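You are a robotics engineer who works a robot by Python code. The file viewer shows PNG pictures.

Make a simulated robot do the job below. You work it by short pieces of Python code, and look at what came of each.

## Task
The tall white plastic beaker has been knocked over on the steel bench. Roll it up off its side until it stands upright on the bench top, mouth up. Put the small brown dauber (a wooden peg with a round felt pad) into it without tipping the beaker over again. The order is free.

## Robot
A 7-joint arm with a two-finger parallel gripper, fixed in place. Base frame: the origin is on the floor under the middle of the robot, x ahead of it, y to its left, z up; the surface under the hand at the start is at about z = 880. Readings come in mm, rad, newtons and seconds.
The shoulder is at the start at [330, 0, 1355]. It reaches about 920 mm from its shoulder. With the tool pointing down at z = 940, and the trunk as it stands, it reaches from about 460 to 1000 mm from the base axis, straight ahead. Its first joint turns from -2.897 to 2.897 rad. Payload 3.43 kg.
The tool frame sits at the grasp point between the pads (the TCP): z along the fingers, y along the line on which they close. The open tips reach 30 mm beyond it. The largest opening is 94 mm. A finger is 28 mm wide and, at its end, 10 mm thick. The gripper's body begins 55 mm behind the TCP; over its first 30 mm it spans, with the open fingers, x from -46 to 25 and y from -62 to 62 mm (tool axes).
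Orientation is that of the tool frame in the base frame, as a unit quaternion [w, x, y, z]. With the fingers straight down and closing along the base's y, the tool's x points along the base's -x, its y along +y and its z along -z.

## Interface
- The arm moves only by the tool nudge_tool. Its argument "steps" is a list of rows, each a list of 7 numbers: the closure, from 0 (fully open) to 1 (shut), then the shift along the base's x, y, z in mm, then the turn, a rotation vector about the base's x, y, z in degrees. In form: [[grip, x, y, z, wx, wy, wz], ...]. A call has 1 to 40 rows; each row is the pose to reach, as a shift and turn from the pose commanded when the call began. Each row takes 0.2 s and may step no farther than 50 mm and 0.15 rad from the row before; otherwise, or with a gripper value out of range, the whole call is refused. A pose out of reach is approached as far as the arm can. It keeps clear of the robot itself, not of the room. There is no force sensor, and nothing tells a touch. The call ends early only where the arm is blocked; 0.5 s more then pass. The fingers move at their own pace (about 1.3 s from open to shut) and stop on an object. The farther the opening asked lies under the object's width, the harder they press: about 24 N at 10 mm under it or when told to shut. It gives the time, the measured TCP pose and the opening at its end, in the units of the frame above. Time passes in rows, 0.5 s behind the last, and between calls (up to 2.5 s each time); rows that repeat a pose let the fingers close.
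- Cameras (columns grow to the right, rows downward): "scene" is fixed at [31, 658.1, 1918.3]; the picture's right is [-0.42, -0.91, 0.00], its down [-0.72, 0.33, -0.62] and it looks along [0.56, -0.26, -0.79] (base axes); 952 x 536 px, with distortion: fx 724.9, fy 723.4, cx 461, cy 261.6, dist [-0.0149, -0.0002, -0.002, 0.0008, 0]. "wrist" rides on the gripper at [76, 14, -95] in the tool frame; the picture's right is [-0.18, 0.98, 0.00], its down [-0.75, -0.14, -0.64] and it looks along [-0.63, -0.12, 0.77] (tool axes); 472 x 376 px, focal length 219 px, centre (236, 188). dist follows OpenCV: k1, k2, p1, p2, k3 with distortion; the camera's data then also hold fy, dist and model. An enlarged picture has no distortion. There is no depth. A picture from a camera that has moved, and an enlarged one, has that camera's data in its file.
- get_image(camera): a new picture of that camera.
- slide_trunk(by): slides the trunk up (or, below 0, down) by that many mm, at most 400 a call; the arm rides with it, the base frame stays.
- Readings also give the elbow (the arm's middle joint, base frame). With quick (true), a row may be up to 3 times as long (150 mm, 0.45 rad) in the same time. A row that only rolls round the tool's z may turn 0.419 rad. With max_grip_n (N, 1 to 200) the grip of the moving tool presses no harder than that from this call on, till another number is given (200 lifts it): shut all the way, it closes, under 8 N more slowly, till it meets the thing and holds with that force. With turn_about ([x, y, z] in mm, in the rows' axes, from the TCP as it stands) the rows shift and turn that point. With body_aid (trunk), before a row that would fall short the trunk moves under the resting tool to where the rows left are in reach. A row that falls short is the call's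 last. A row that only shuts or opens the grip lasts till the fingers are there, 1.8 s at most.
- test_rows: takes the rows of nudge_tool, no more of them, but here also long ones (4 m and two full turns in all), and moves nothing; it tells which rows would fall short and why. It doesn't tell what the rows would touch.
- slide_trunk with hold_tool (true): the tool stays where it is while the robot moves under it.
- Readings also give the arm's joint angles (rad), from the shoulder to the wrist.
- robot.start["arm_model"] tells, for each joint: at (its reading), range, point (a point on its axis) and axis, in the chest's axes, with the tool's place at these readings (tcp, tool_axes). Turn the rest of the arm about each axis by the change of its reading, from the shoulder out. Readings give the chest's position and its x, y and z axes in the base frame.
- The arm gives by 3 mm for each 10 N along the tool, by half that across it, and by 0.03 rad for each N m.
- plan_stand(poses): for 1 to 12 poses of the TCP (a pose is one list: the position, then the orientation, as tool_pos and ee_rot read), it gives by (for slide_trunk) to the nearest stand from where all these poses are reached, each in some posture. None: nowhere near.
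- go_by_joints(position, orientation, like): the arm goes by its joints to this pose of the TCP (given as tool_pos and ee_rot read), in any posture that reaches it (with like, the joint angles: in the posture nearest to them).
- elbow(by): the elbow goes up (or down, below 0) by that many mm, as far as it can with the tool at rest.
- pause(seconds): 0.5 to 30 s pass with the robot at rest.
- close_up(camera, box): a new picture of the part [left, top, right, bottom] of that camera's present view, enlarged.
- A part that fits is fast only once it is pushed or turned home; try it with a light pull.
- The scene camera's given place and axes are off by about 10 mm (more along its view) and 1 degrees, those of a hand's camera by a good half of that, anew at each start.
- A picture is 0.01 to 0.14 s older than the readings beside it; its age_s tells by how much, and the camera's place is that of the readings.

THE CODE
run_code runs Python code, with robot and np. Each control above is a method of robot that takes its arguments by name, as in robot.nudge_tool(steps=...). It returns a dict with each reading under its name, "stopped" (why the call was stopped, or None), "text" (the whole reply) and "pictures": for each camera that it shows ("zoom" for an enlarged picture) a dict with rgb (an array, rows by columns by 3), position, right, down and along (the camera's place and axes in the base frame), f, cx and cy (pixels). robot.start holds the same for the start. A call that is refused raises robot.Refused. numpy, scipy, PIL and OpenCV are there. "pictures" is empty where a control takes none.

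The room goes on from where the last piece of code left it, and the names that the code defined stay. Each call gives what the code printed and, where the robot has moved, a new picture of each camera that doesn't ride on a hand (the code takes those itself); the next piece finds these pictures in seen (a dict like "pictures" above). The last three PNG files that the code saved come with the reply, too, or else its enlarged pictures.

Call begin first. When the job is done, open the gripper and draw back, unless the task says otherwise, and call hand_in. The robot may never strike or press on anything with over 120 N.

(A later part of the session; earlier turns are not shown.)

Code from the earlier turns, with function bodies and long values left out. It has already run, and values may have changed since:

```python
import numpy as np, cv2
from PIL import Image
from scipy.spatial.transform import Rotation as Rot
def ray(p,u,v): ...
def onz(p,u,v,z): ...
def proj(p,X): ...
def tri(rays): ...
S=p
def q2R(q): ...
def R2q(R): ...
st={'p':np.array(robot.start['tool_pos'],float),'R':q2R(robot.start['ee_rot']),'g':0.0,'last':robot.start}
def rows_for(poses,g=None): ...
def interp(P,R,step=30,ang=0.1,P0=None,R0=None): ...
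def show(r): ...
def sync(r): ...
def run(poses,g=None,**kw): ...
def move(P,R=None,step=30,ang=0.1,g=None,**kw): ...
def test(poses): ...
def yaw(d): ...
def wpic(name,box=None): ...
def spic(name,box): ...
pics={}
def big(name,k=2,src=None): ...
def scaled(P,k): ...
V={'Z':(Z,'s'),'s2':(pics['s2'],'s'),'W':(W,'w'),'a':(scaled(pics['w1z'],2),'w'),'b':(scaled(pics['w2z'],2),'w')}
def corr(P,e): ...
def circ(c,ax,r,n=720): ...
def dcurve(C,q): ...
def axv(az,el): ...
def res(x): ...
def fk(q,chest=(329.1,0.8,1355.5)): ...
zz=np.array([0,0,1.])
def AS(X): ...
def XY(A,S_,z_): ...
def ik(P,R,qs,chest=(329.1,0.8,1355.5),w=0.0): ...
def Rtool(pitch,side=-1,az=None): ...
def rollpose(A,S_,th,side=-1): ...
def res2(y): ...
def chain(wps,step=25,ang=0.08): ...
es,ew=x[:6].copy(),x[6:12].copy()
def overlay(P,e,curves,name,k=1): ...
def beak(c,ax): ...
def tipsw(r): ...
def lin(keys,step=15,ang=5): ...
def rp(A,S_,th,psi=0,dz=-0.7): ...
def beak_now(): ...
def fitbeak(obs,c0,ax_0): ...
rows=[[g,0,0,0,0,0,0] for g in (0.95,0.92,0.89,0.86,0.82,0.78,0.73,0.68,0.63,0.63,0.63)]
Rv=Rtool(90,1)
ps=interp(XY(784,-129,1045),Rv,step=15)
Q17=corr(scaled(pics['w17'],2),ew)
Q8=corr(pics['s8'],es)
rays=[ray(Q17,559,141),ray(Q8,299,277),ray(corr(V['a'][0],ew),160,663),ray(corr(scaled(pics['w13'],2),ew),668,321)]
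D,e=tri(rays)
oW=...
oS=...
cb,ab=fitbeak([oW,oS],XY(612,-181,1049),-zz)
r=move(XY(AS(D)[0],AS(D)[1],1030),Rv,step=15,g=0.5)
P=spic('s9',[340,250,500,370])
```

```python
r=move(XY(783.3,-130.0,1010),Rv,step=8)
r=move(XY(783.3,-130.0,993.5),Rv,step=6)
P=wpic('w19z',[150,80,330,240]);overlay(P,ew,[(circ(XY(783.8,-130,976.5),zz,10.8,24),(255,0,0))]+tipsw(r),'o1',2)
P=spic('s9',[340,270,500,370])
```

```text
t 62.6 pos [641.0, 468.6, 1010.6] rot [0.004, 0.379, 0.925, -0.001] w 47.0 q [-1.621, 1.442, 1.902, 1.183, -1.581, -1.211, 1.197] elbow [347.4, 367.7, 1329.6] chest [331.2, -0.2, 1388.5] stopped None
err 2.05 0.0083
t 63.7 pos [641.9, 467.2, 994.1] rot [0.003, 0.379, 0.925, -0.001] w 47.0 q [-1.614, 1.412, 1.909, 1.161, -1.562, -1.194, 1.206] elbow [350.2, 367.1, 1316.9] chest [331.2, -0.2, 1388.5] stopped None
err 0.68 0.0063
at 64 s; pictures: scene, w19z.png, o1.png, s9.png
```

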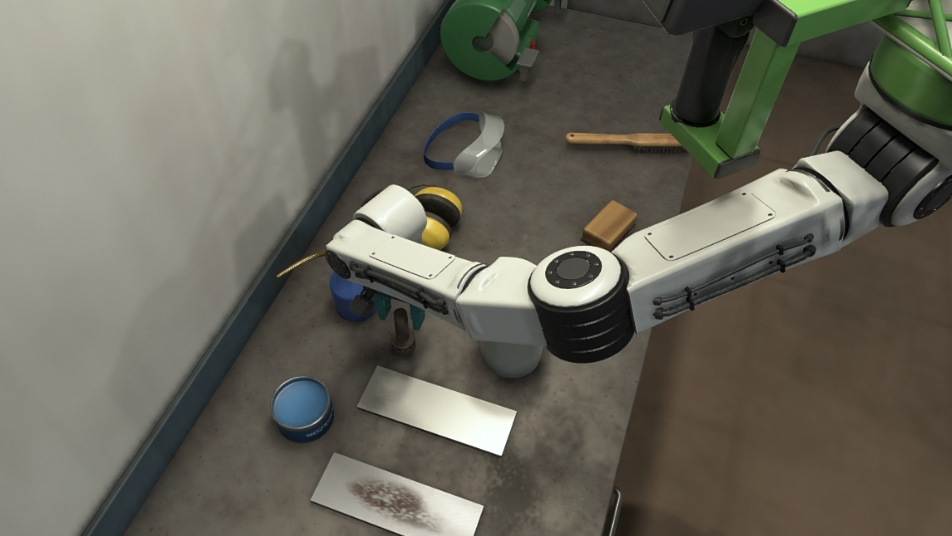

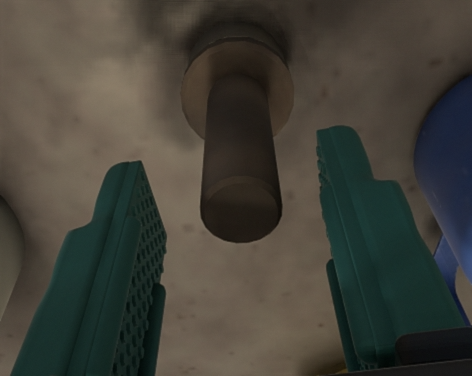

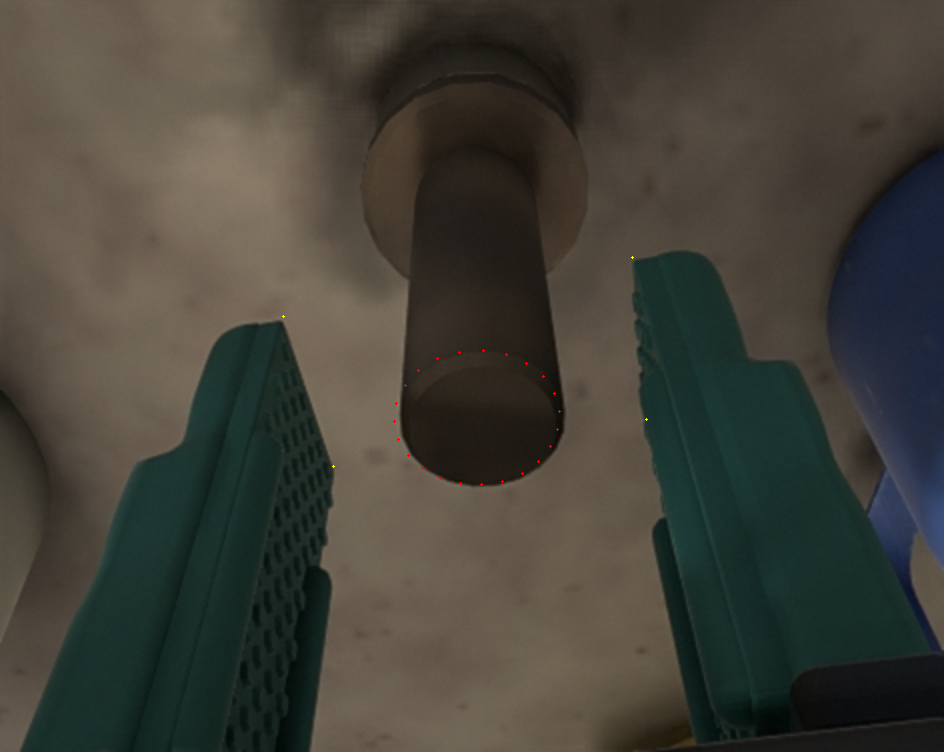

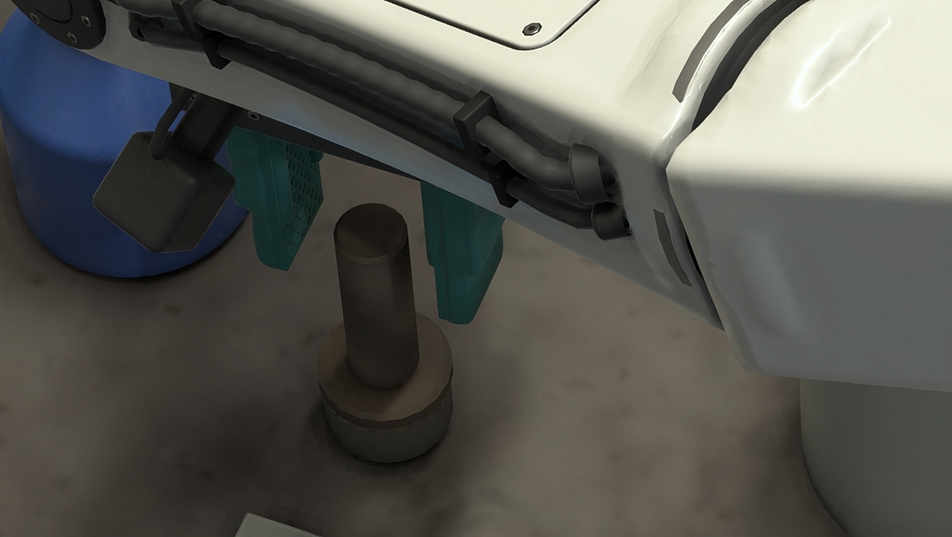

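```python
r=move(XY(783.8,-130.0,993.0),Rv)
rows=[[g,0,0,0,0,0,0] for g in (0.58,0.65,0.7,0.75,0.8,0.85,0.92,0.95,0.95,0.95)]
r=robot.nudge_tool(steps=rows);st['g']=0.95;st['last']=r;show(r)
zgrasp=st['p'][2]
P=wpic('w20z',[150,80,330,240])
r=move(st['p']+[0,0,20],step=5)
P=wpic('w21z',[150,80,330,240])
P=spic('s9',[340,270,500,370])
```

```text
t 64.3 pos [641.7, 467.5, 992.4] rot [0.004, 0.379, 0.925, -0.001] w 47.0 q [-1.614, 1.41, 1.908, 1.157, -1.562, -1.194, 1.208] elbow [351.4, 365.2, 1318.8] chest [331.2, -0.1, 1388.5] stopped None
err 1.01 0.0083
t 67.9 pos [642.5, 467.0, 993.7] rot [0.004, 0.379, 0.925, -0.002] w 20.8 q [-1.611, 1.408, 1.906, 1.15, -1.564, -1.197, 1.211] elbow [350.3, 367.7, 1317.0] chest [331.2, -0.1, 1388.5] stopped None
t 69.0 pos [641.4, 468.3, 1013.1] rot [0.004, 0.379, 0.925, -0.002] w 20.8 q [-1.625, 1.436, 1.887, 1.183, -1.571, -1.227, 1.199] elbow [346.6, 367.1, 1326.3] chest [331.2, -0.2, 1388.5] stopped None
err 1.45 0.0089
at 69 s; pictures: scene, w20z.png, w21z.png, s9.png
```

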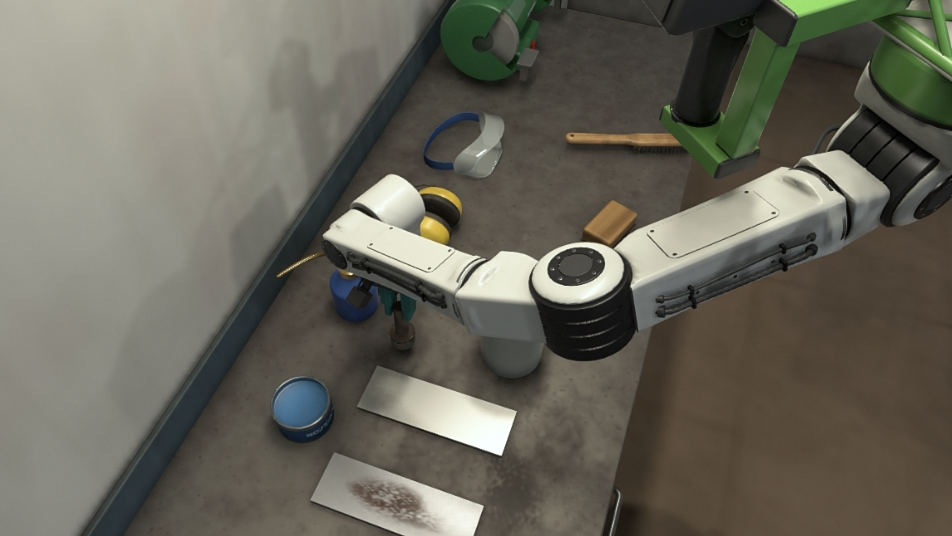

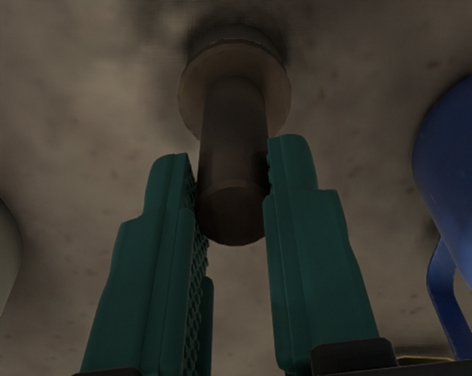

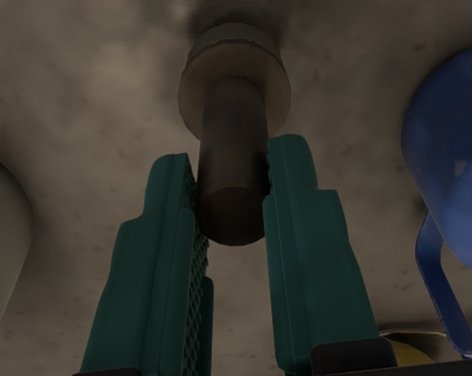

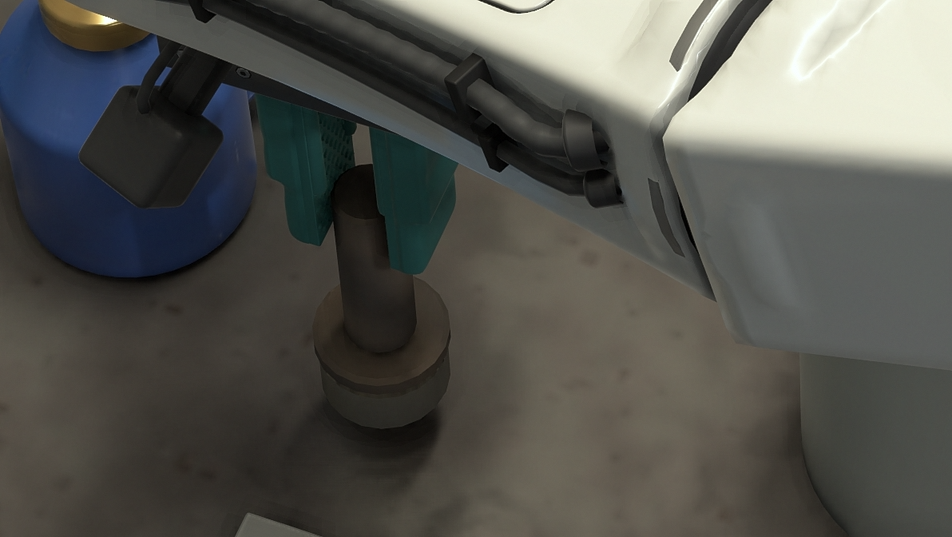

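```python
ps=chain([(XY(783.8,-130,1195),Rv),(XY(614,-181,1195),Rv)],step=15)
t=test(ps+interp(XY(614,-181,998),Rv,step=20,P0=ps[-1][0],R0=Rv))
if 'every row' in t['text']:
    r=run(ps)
    P=wpic('w22');overlay(P,ew,beak(XY(614,-181,1048.5),-zz)+tipsw(r),'o1',2)
    P=spic('s10',[380,180,700,400])
```

```text
every row is in reach
OFF 183.6718151727491 0.008949460605110149 clock: 71.7
tool_pos: [641.3, 469.1, 1150.8]
ee_rot: [0.004, 0.379, 0.925, -0.002]
gripper_width: 20.8
joint angles: [-1.677, 1.604, 1.716, 1.306, -1.648, -1.436, 1.159]
elbow: [325.6, 371.6, 1395.5]
joints allow a turn about the tool's z of: [1.745, -0.349]
trunk travel left (down, up): [-583.0, 27.0]
chest position: [330.0, -0.2, 1388.9]
chest axes: [[1.0, 0.0, -0.0001], [0.0, 1.0, -0.0001], [0.0001, 0.0001, 1.0]]
stopped in row 12: the arm was blocked (arm near the robot's body); the commanded pose is now the measured one
at 72 s; pictures: scene, w22.png, o1.png, s10.png
```

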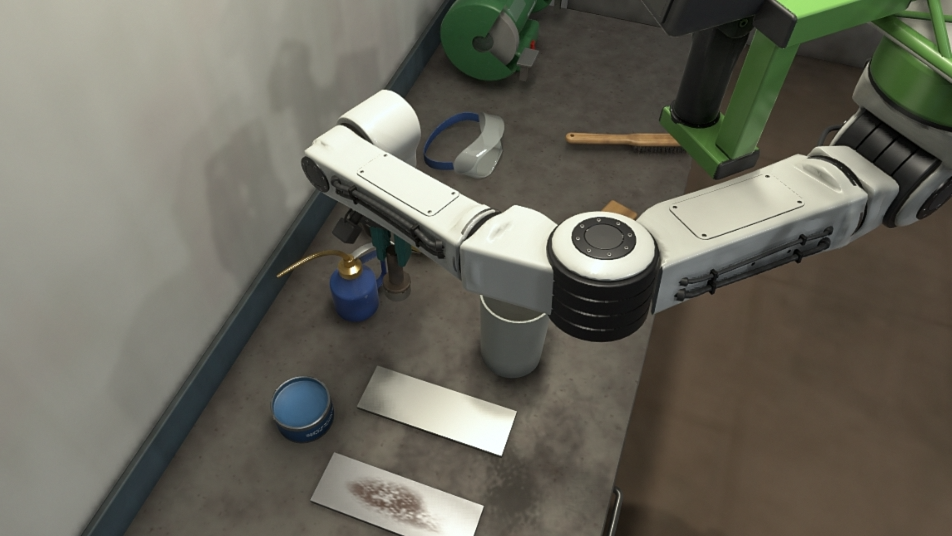

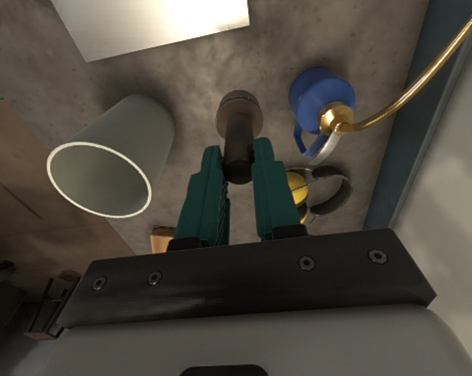

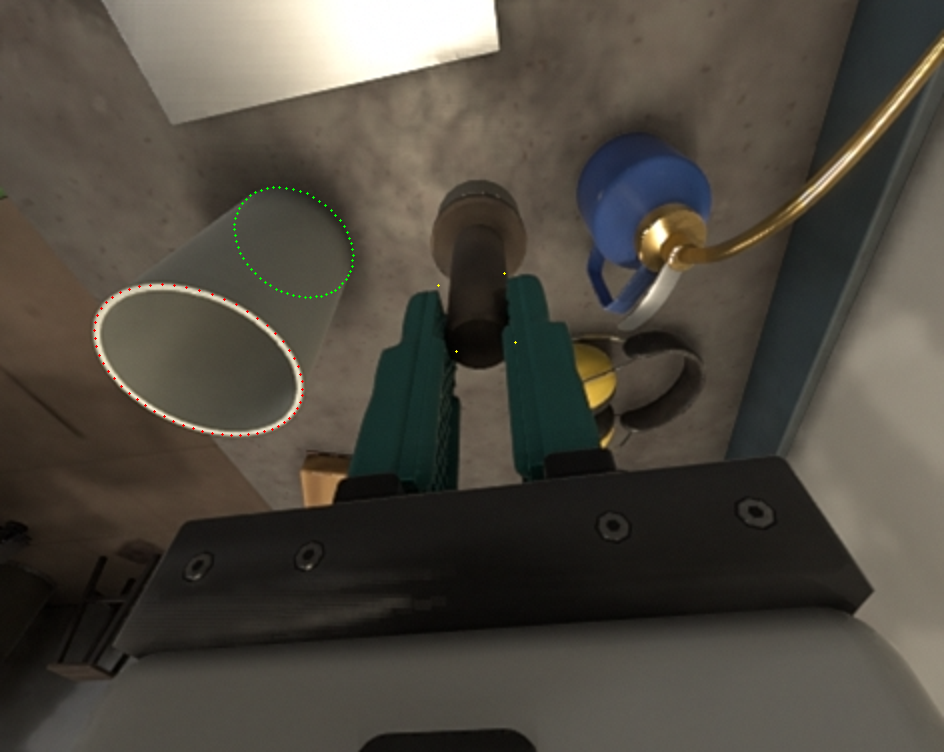

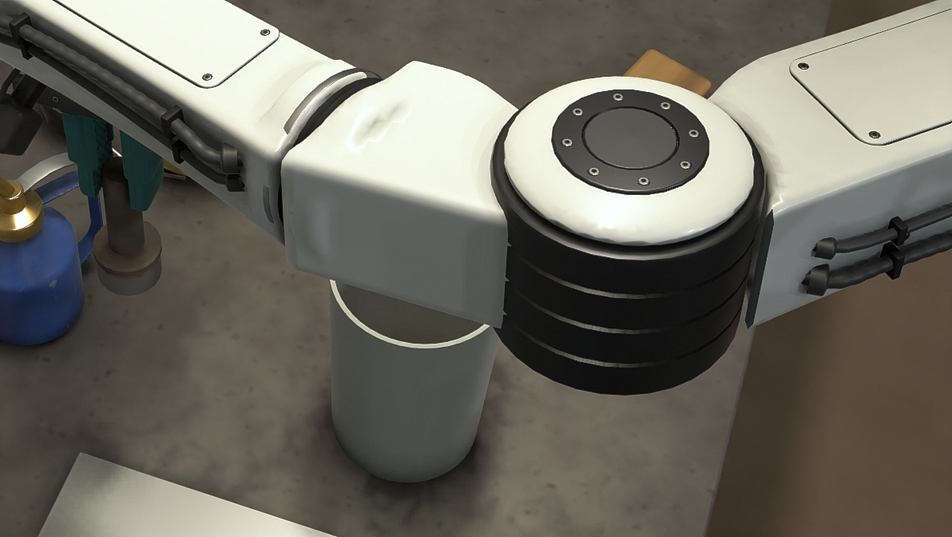

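```python
Rv2=Rot.from_euler('z',-30,degrees=True)*Rv
ps=chain([(XY(725,-150,1150),Rv2),(XY(720,-150,1182),Rv2)],step=10,ang=0.06)
t=test(ps+chain([(XY(614,-181,1182),Rv2)],step=200,ang=1)+[(XY(614,-181,z_),Rv2) for z_ in (1140,1100,1050,998)])
if 'every row' in t['text']:
    r=run(ps,g=0.95);print(r['text'])
    P=wpic('w22');overlay(P,ew,beak(XY(614,-181,1048.5),-zz)+tipsw(r),'o1',2)
```

```text
every row is in reach
t 74.8 pos [613.4, 406.6, 1181.8] rot [0.0, 0.605, 0.796, 0.001] w 20.8 q [-1.791, 1.66, 1.67, 1.606, -1.655, -1.466, 1.494] elbow [288.7, 367.1, 1417.2] chest [330.0, -0.1, 1389.3] stopped None
err 1.9 0.0024
clock: 74.8
tool_pos: [613.4, 406.6, 1181.8]
ee_rot: [0.0, 0.605, 0.796, 0.001]
gripper_width: 20.8
joint angles: [-1.791, 1.66, 1.67, 1.606, -1.655, -1.466, 1.494]
elbow: [288.7, 367.1, 1417.2]
joints allow a turn about the tool's z of: [1.396, -4.538]
trunk travel left (down, up): [-583.0, 27.0]
chest position: [330.0, -0.1, 1389.3]
chest axes: [[1.0, 0.0, -0.0001], [0.0, 1.0, -0.0002], [0.0001, 0.0002, 1.0]]
at 75 s; pictures: scene, w22.png, o1.png
```

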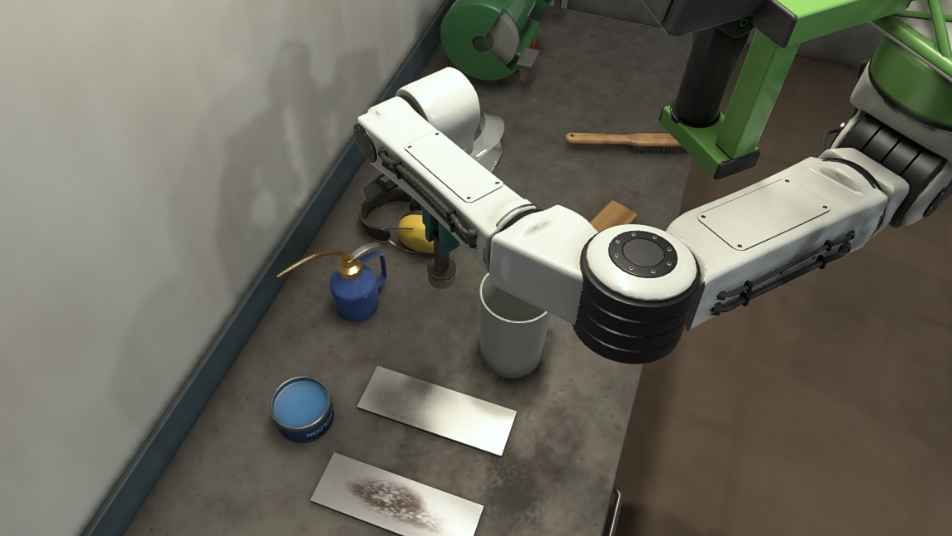

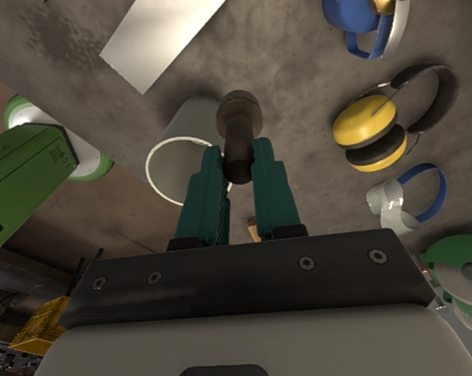

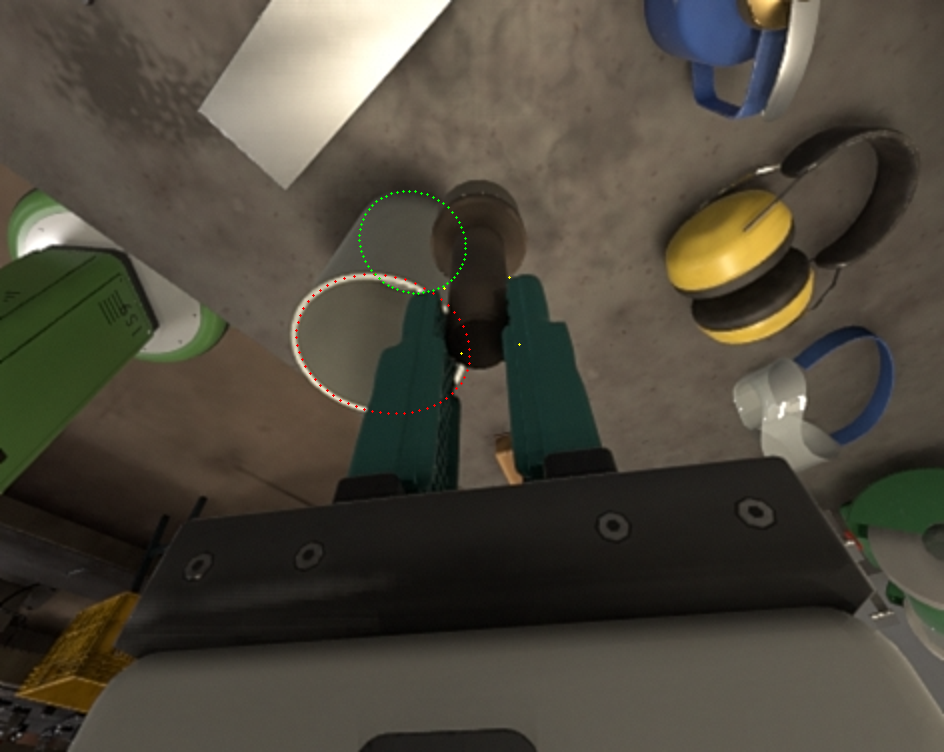

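```python
r=move(XY(613,-181,1182),Rv2,step=10)
if not r['stopped']:
    r=move(XY(613,-181,1140),Rv2,step=10)
P=wpic('w23');overlay(P,ew,beak(XY(613,-181,1048.5),-zz)+tipsw(r),'o1',2)
P=spic('s10',[380,180,700,400])
```

```text
t 77.5 pos [559.3, 308.4, 1181.9] rot [0.0, 0.605, 0.796, 0.001] w 20.8 q [-1.93, 1.689, 1.662, 2.014, -1.639, -1.436, 1.225] elbow [235.5, 356.3, 1429.1] chest [330.2, -0.3, 1386.0] stopped None
err 1.5 0.0024
t 78.8 pos [558.9, 308.0, 1139.1] rot [0.0, 0.605, 0.796, 0.0] w 20.8 q [-1.916, 1.644, 1.737, 2.005, -1.566, -1.389, 1.218] elbow [238.4, 363.1, 1402.4] chest [329.7, -0.1, 1383.3] stopped None
err 2.08 0.0013
at 79 s; pictures: scene, w23.png, o1.png, s10.png
```

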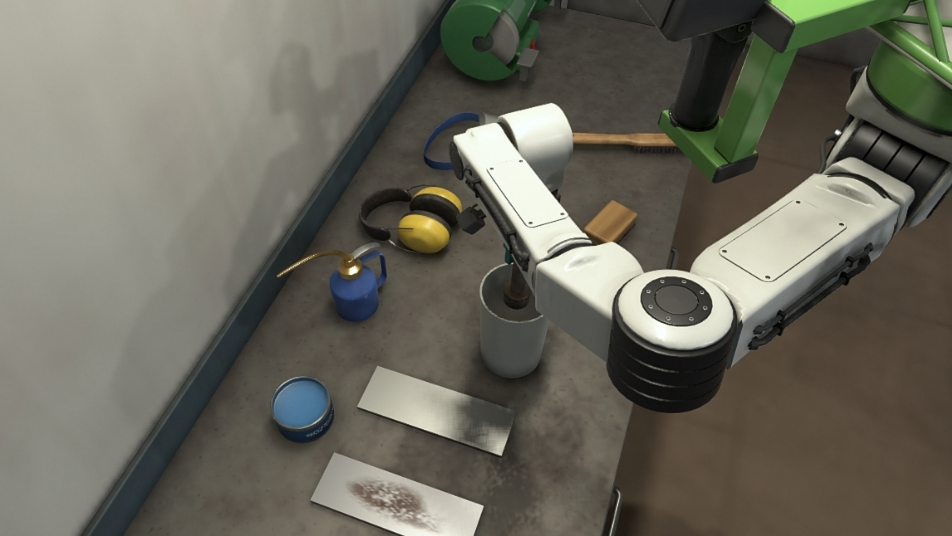

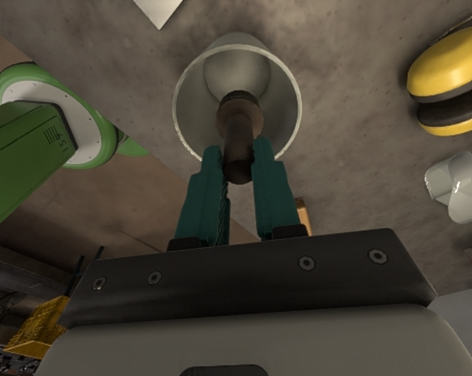

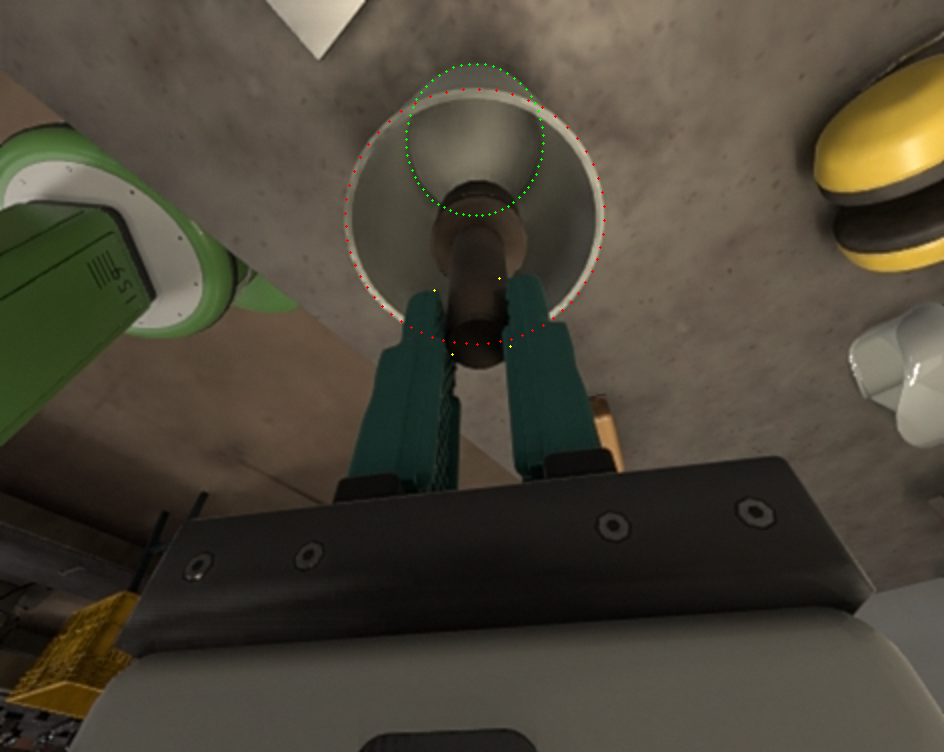

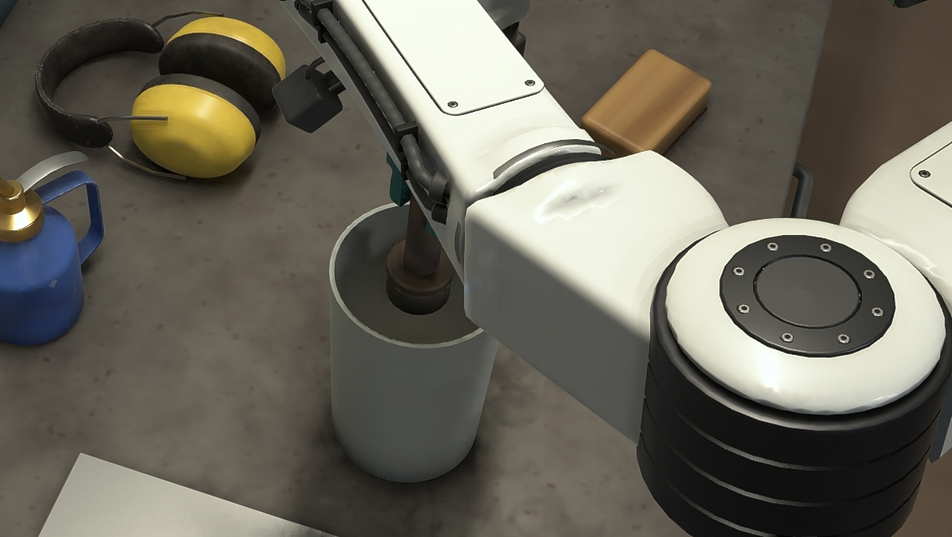

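```python
r=move(XY(613.5,-180.5,1015),Rv2,step=10)
P=wpic('w24');overlay(P,ew,beak(XY(613,-181,1048.5),-zz)+tipsw(r),'o1',2)
P=spic('s10',[430,230,600,390])
```

```text
t 81.8 pos [559.8, 309.2, 1014.2] rot [0.0, 0.605, 0.796, 0.0] w 20.8 q [-1.881, 1.44, 1.941, 1.892, -1.319, -1.267, 1.225] elbow [253.8, 358.4, 1329.3] chest [329.6, 0.3, 1388.0] stopped None
err 1.77 0.0013
at 82 s; pictures: scene, w24.png, o1.png, s10.png
```

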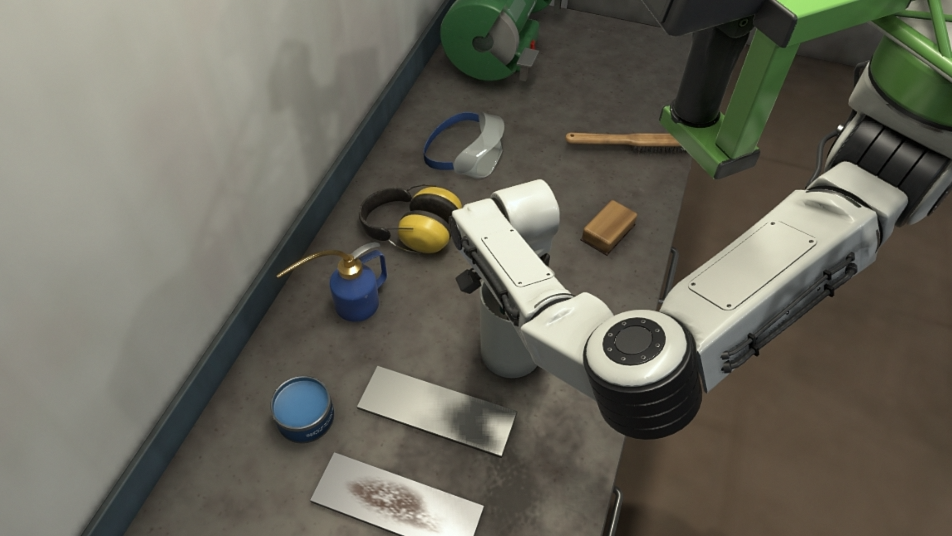

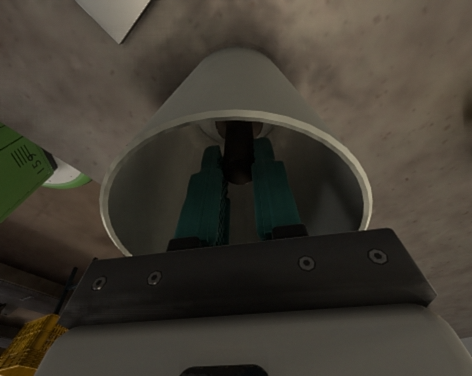

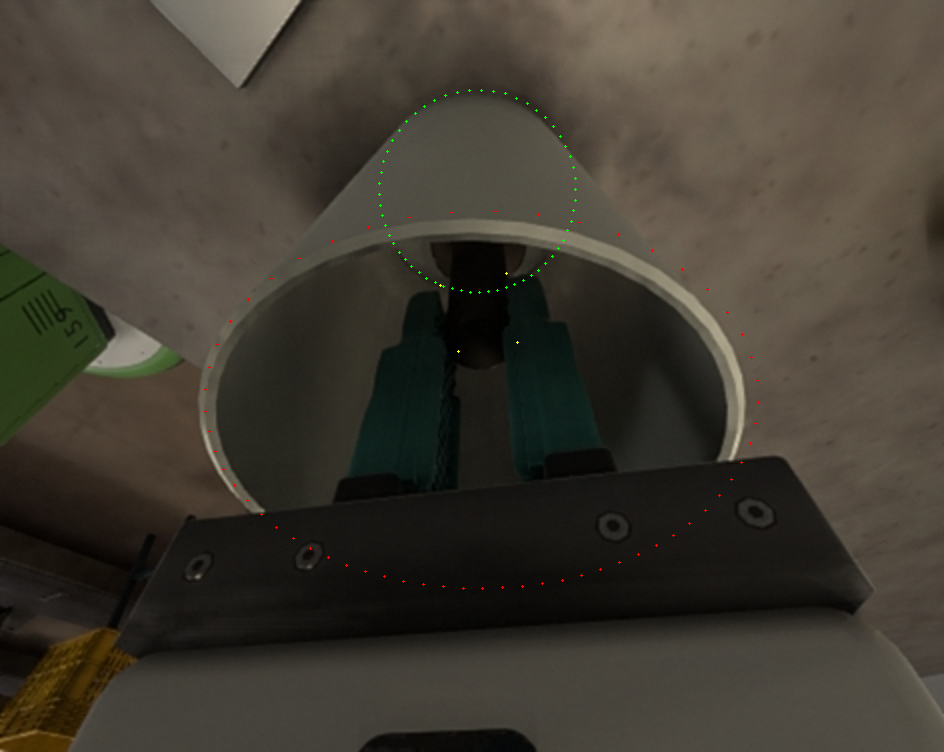

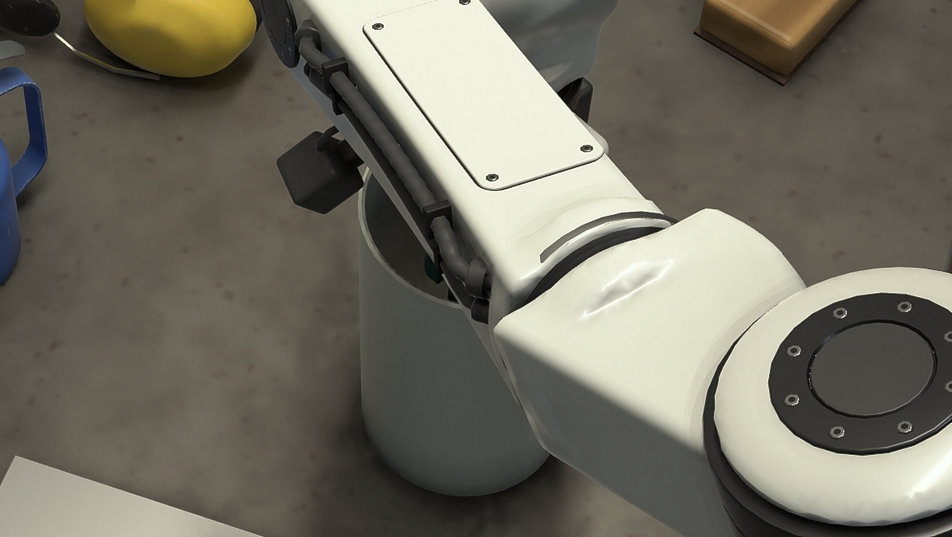

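```python
r=move(XY(613.5,-180.5,999.5),Rv2,step=3)
P=wpic('w25');big('w25')
P=spic('s11',[430,230,600,390])
```

```text
t 83.6 pos [559.9, 308.8, 999.4] rot [0.0, 0.605, 0.796, 0.0] w 20.8 q [-1.878, 1.415, 1.96, 1.871, -1.293, -1.251, 1.232] elbow [252.1, 357.9, 1318.1] chest [329.7, 0.3, 1388.0] stopped None
err 1.99 0.0013
at 84 s; pictures: scene, w25.png, w25_b.png, s11.png
```

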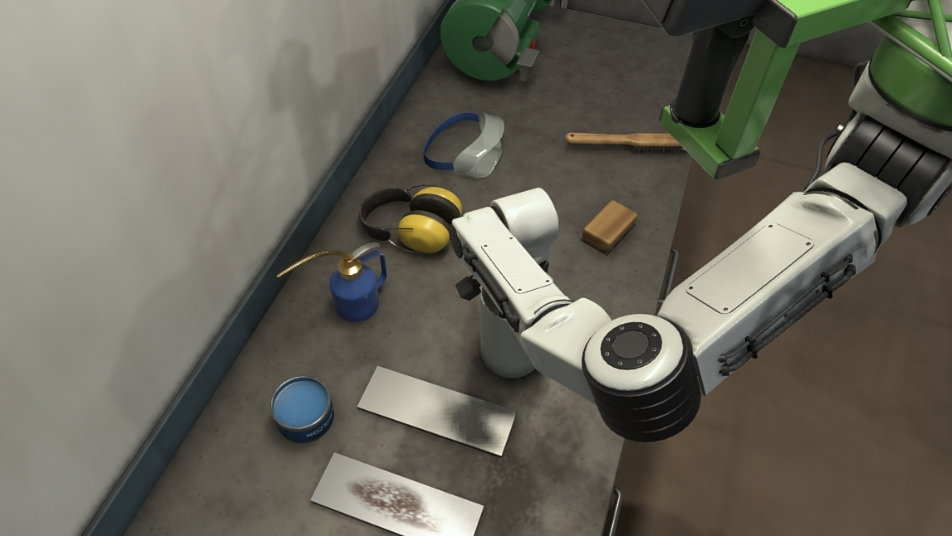

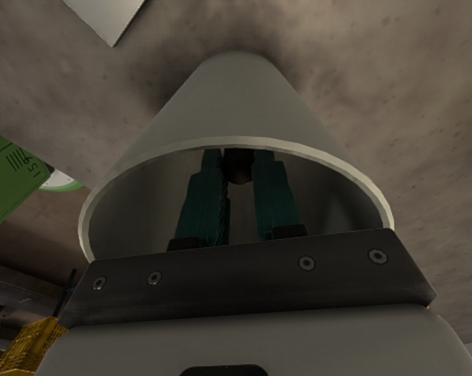

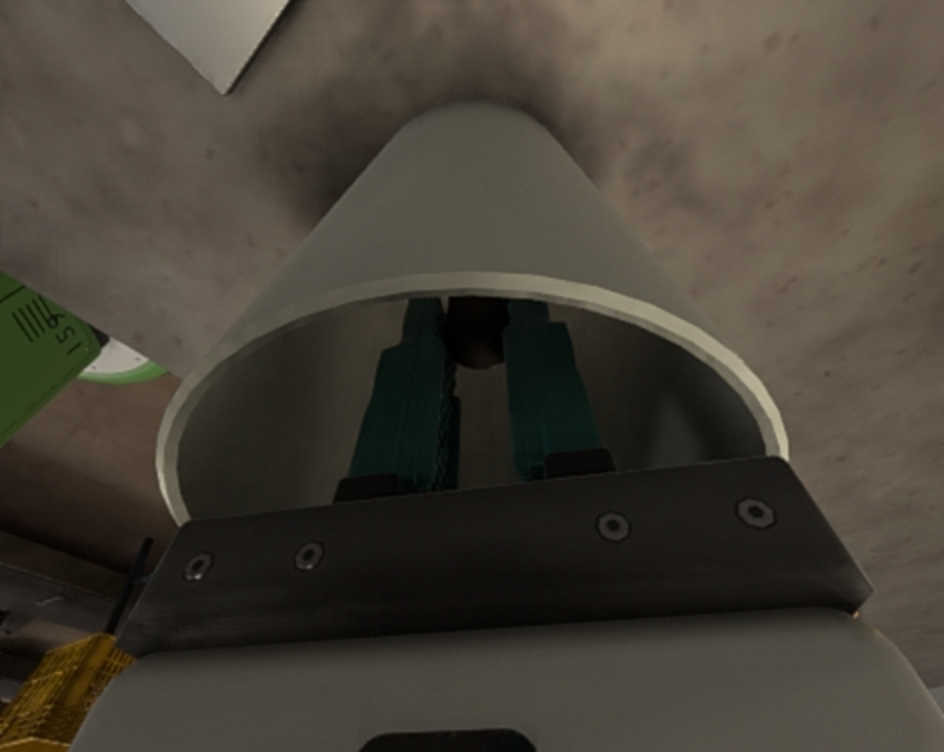

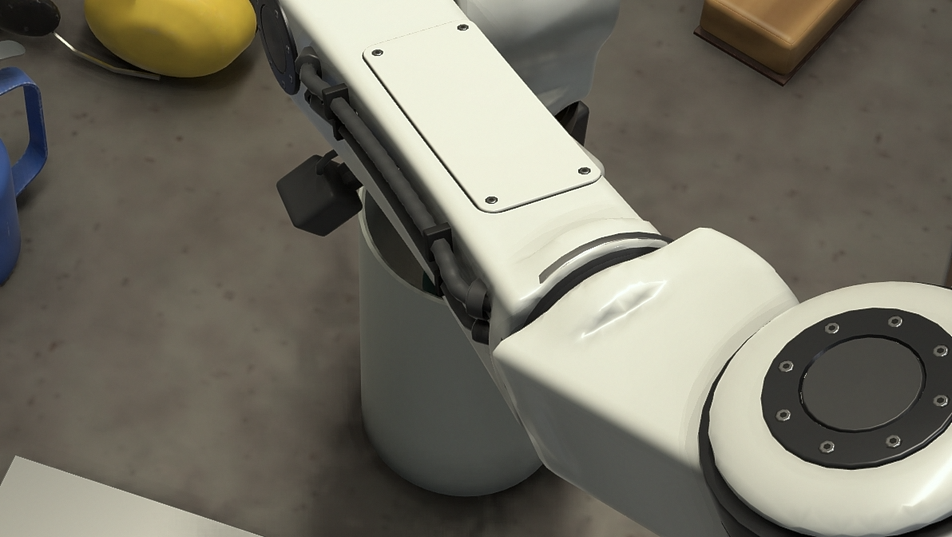

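```python
r=move(XY(613.5,-180.5,997.5),Rv2,step=2)
rows=[[g,0,0,0,0,0,0] for g in (0.85,0.8,0.77,0.74,0.71,0.68,0.65,0.62,0.62,0.62)]
r=robot.nudge_tool(steps=rows);st['g']=0.62;st['last']=r;show(r)
P=wpic('w26');im=(255*(P['rgb']/255.)**0.6).astype(np.uint8);Image.fromarray(im).resize((944,752),Image.BICUBIC).save('w26g.png')
```

```text
t 84.3 pos [559.4, 309.8, 998.5] rot [0.0, 0.605, 0.796, 0.001] w 20.8 q [-1.88, 1.414, 1.963, 1.868, -1.292, -1.248, 1.236] elbow [252.3, 356.0, 1316.4] chest [329.7, 0.3, 1388.0] stopped None
err 1.32 0.0024
t 87.2 pos [559.8, 309.6, 998.6] rot [0.0, 0.605, 0.796, 0.0] w 35.7 q [-1.878, 1.412, 1.963, 1.866, -1.292, -1.25, 1.236] elbow [253.7, 357.0, 1317.5] chest [329.6, 0.3, 1388.0] stopped None
at 87 s; pictures: scene, w26.png, w26g.png
```

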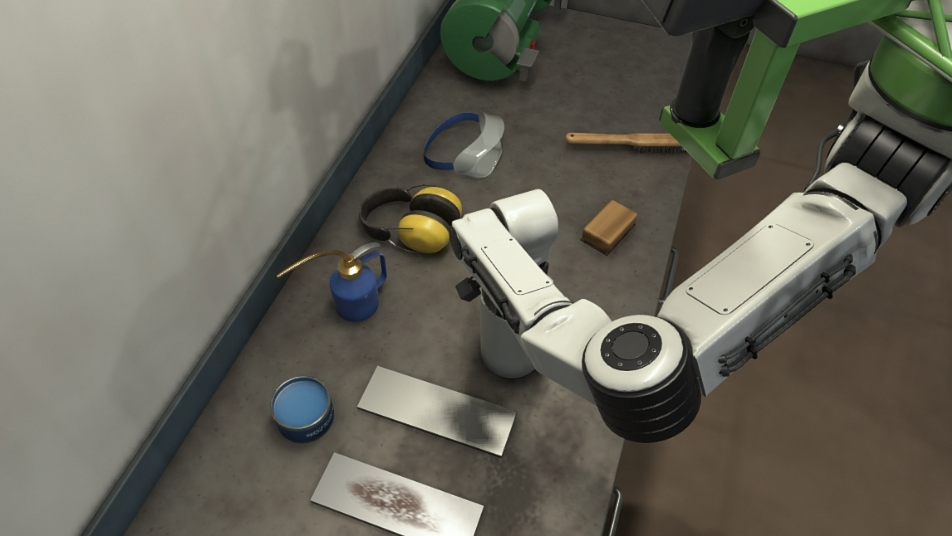

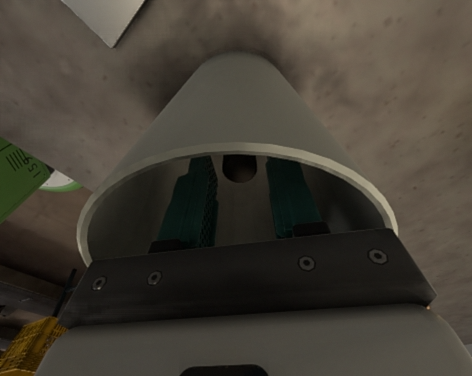

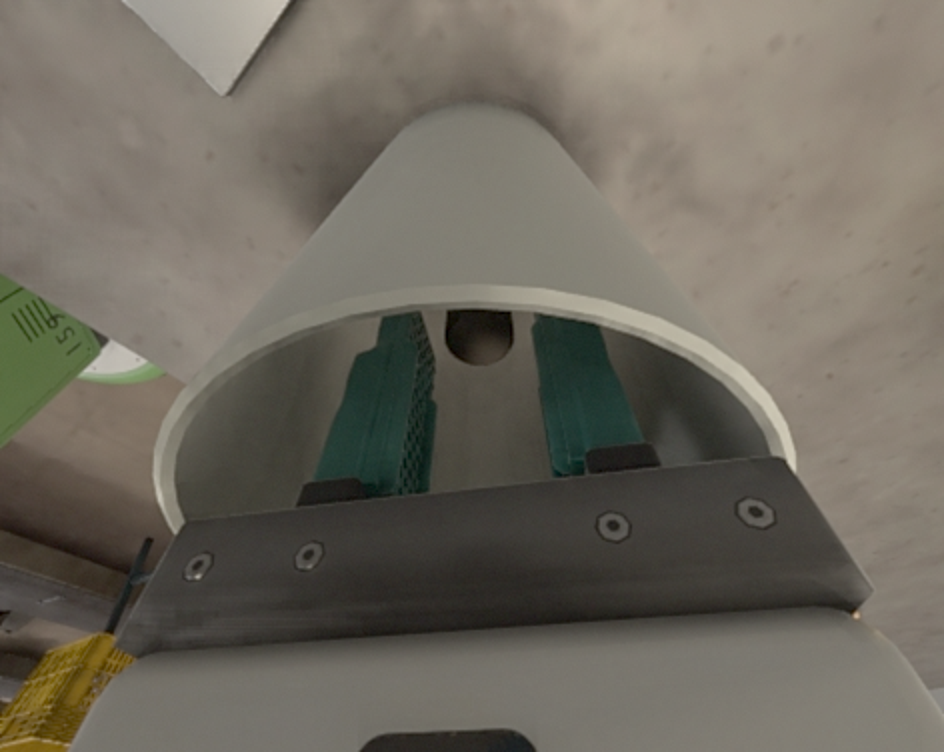

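```python
r=move(XY(613.5,-180.5,1150),Rv2,step=10)
P=wpic('w27',[150,10,330,180]);im=(255*(P['rgb']/255.)**0.7).astype(np.uint8);Image.fromarray(im).resize((944,752),Image.BICUBIC).save('w27g.png')
ps=chain([(XY(590,-60,1200),Rv2),(XY(540,60,1260),Rv2)],step=20);t=test(ps)
```

```text
t 90.9 pos [559.7, 309.5, 1148.7] rot [0.0, 0.605, 0.796, 0.0] w 35.7 q [-1.92, 1.634, 1.721, 2.0, -1.566, -1.408, 1.223] elbow [237.2, 359.3, 1408.4] chest [330.2, 0.4, 1389.9] stopped None
err 1.82 0.0013
every row is in reach
at 91 s; pictures: scene, w27.png, w27g.png
```

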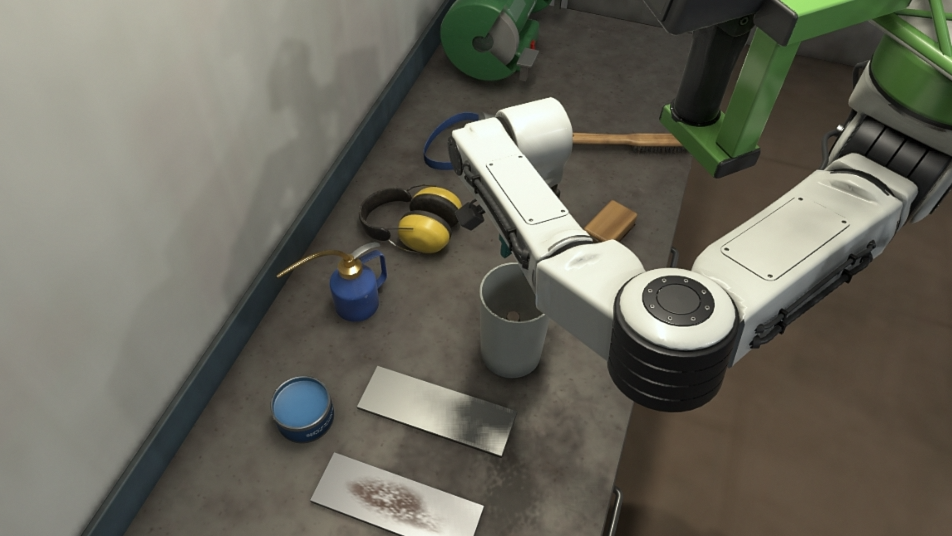

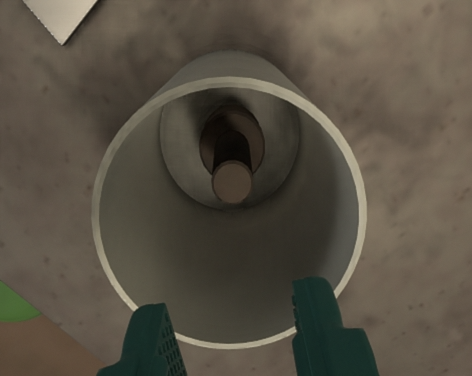

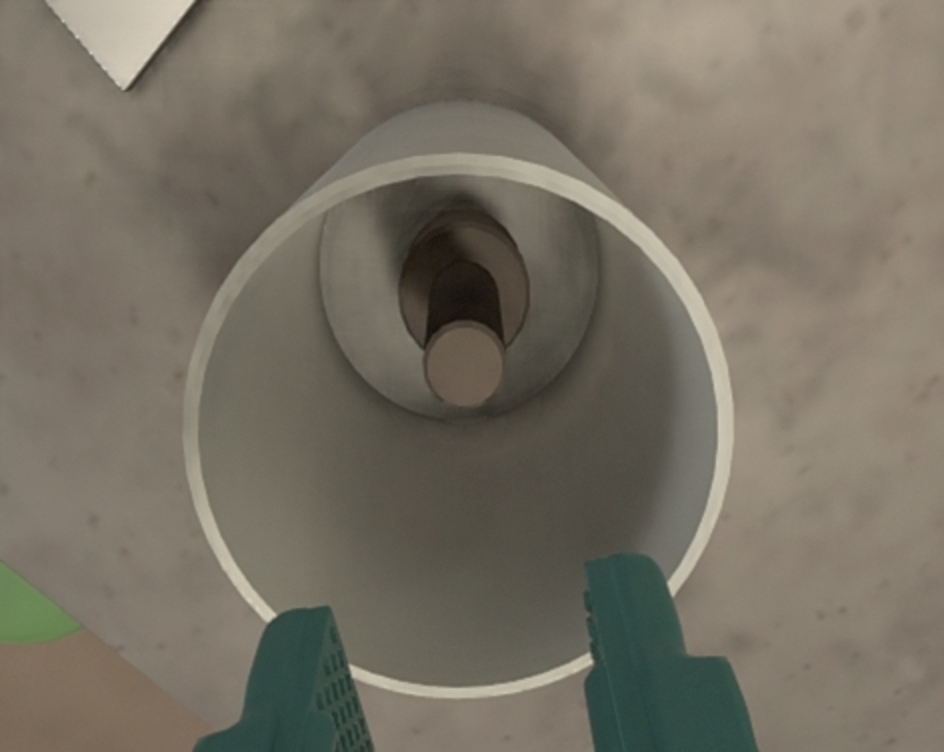

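```python
ps=chain([(XY(590,-90,1200),Rv2),(XY(520,-20,1270),Rv2)],step=20);t=test(ps)
if 'every row' in t['text']:
    r=run(ps,g=0.0)
r=robot.pause(seconds=2);show(r)
F=robot.get_image(camera='scene')['pictures']['scene']
Image.fromarray(((F['rgb'].astype(float)+S['rgb'])/2).astype(np.uint8)).save('blend.png')
wpic('w28');big('w28')
```

```text
every row is in reach
t 94.0 pos [380.3, 354.0, 1270.4] rot [0.0, 0.605, 0.796, 0.0] w 93.8 q [-2.485, 1.785, 1.468, 2.068, -1.808, -1.555, 1.709] elbow [65.9, 249.9, 1470.6] chest [330.1, 0.0, 1388.3] stopped None
err 2.86 0.0013
t 96.0 pos [380.6, 353.9, 1270.2] rot [0.0, 0.605, 0.796, 0.0] w 93.8 q [-2.484, 1.787, 1.47, 2.068, -1.808, -1.555, 1.707] elbow [66.5, 255.1, 1470.6] chest [330.1, 0.0, 1388.3] stopped None
at 96 s; pictures: scene, blend.png, w28.png, w28_b.png
```

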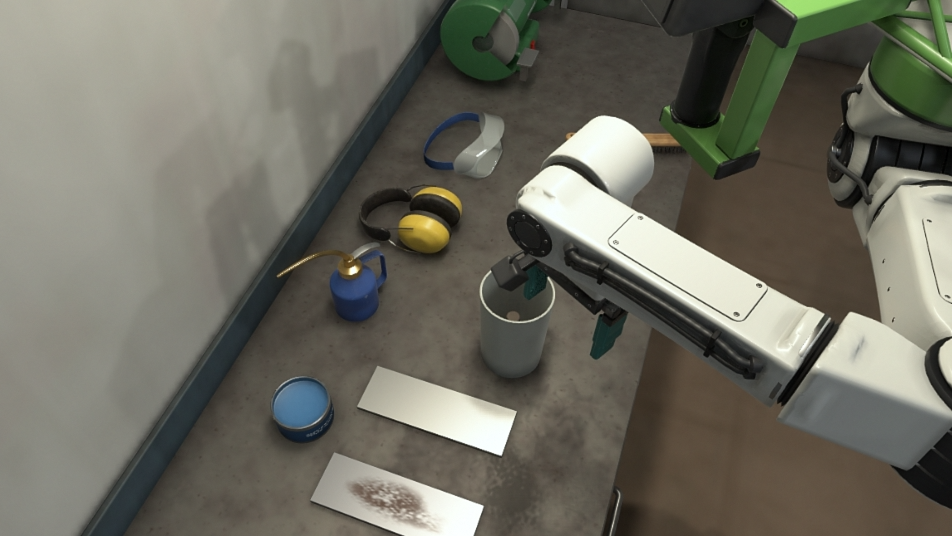

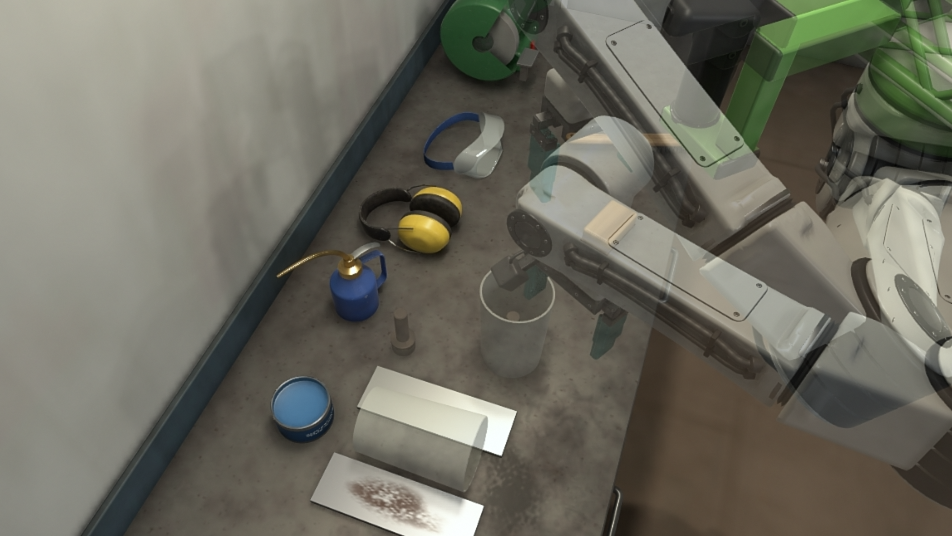

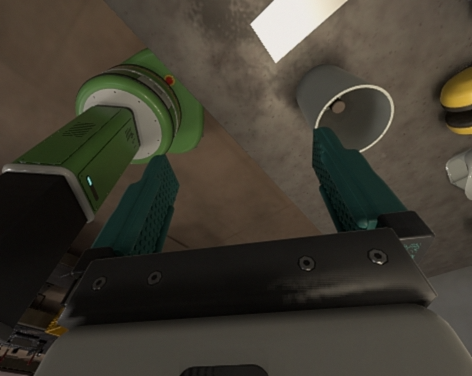

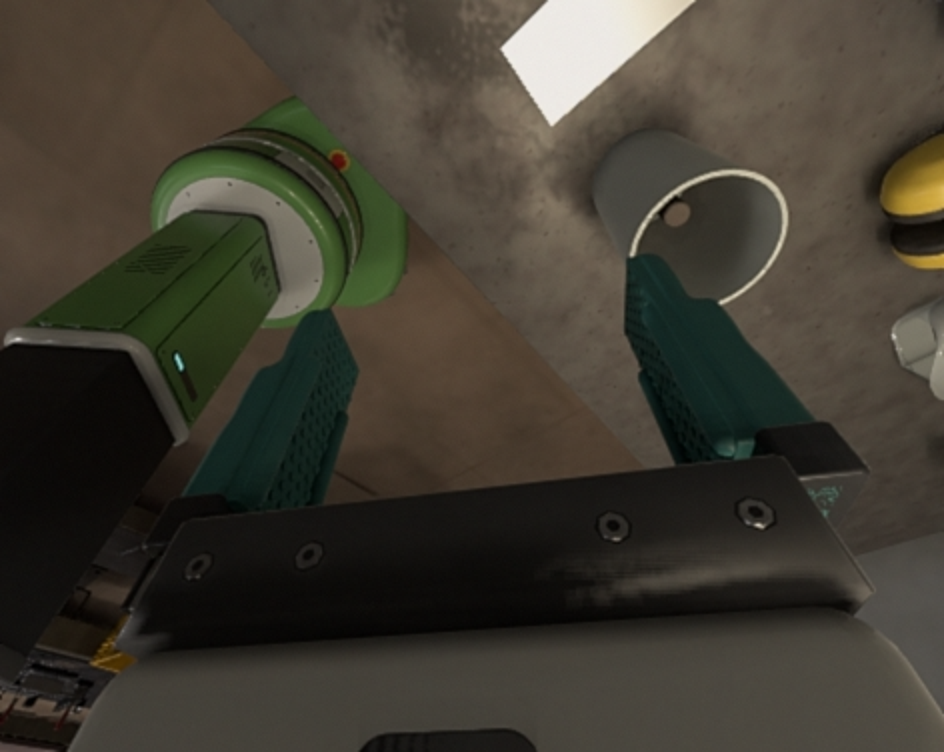

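Request:
hand_in()

```text
Handed in.
```

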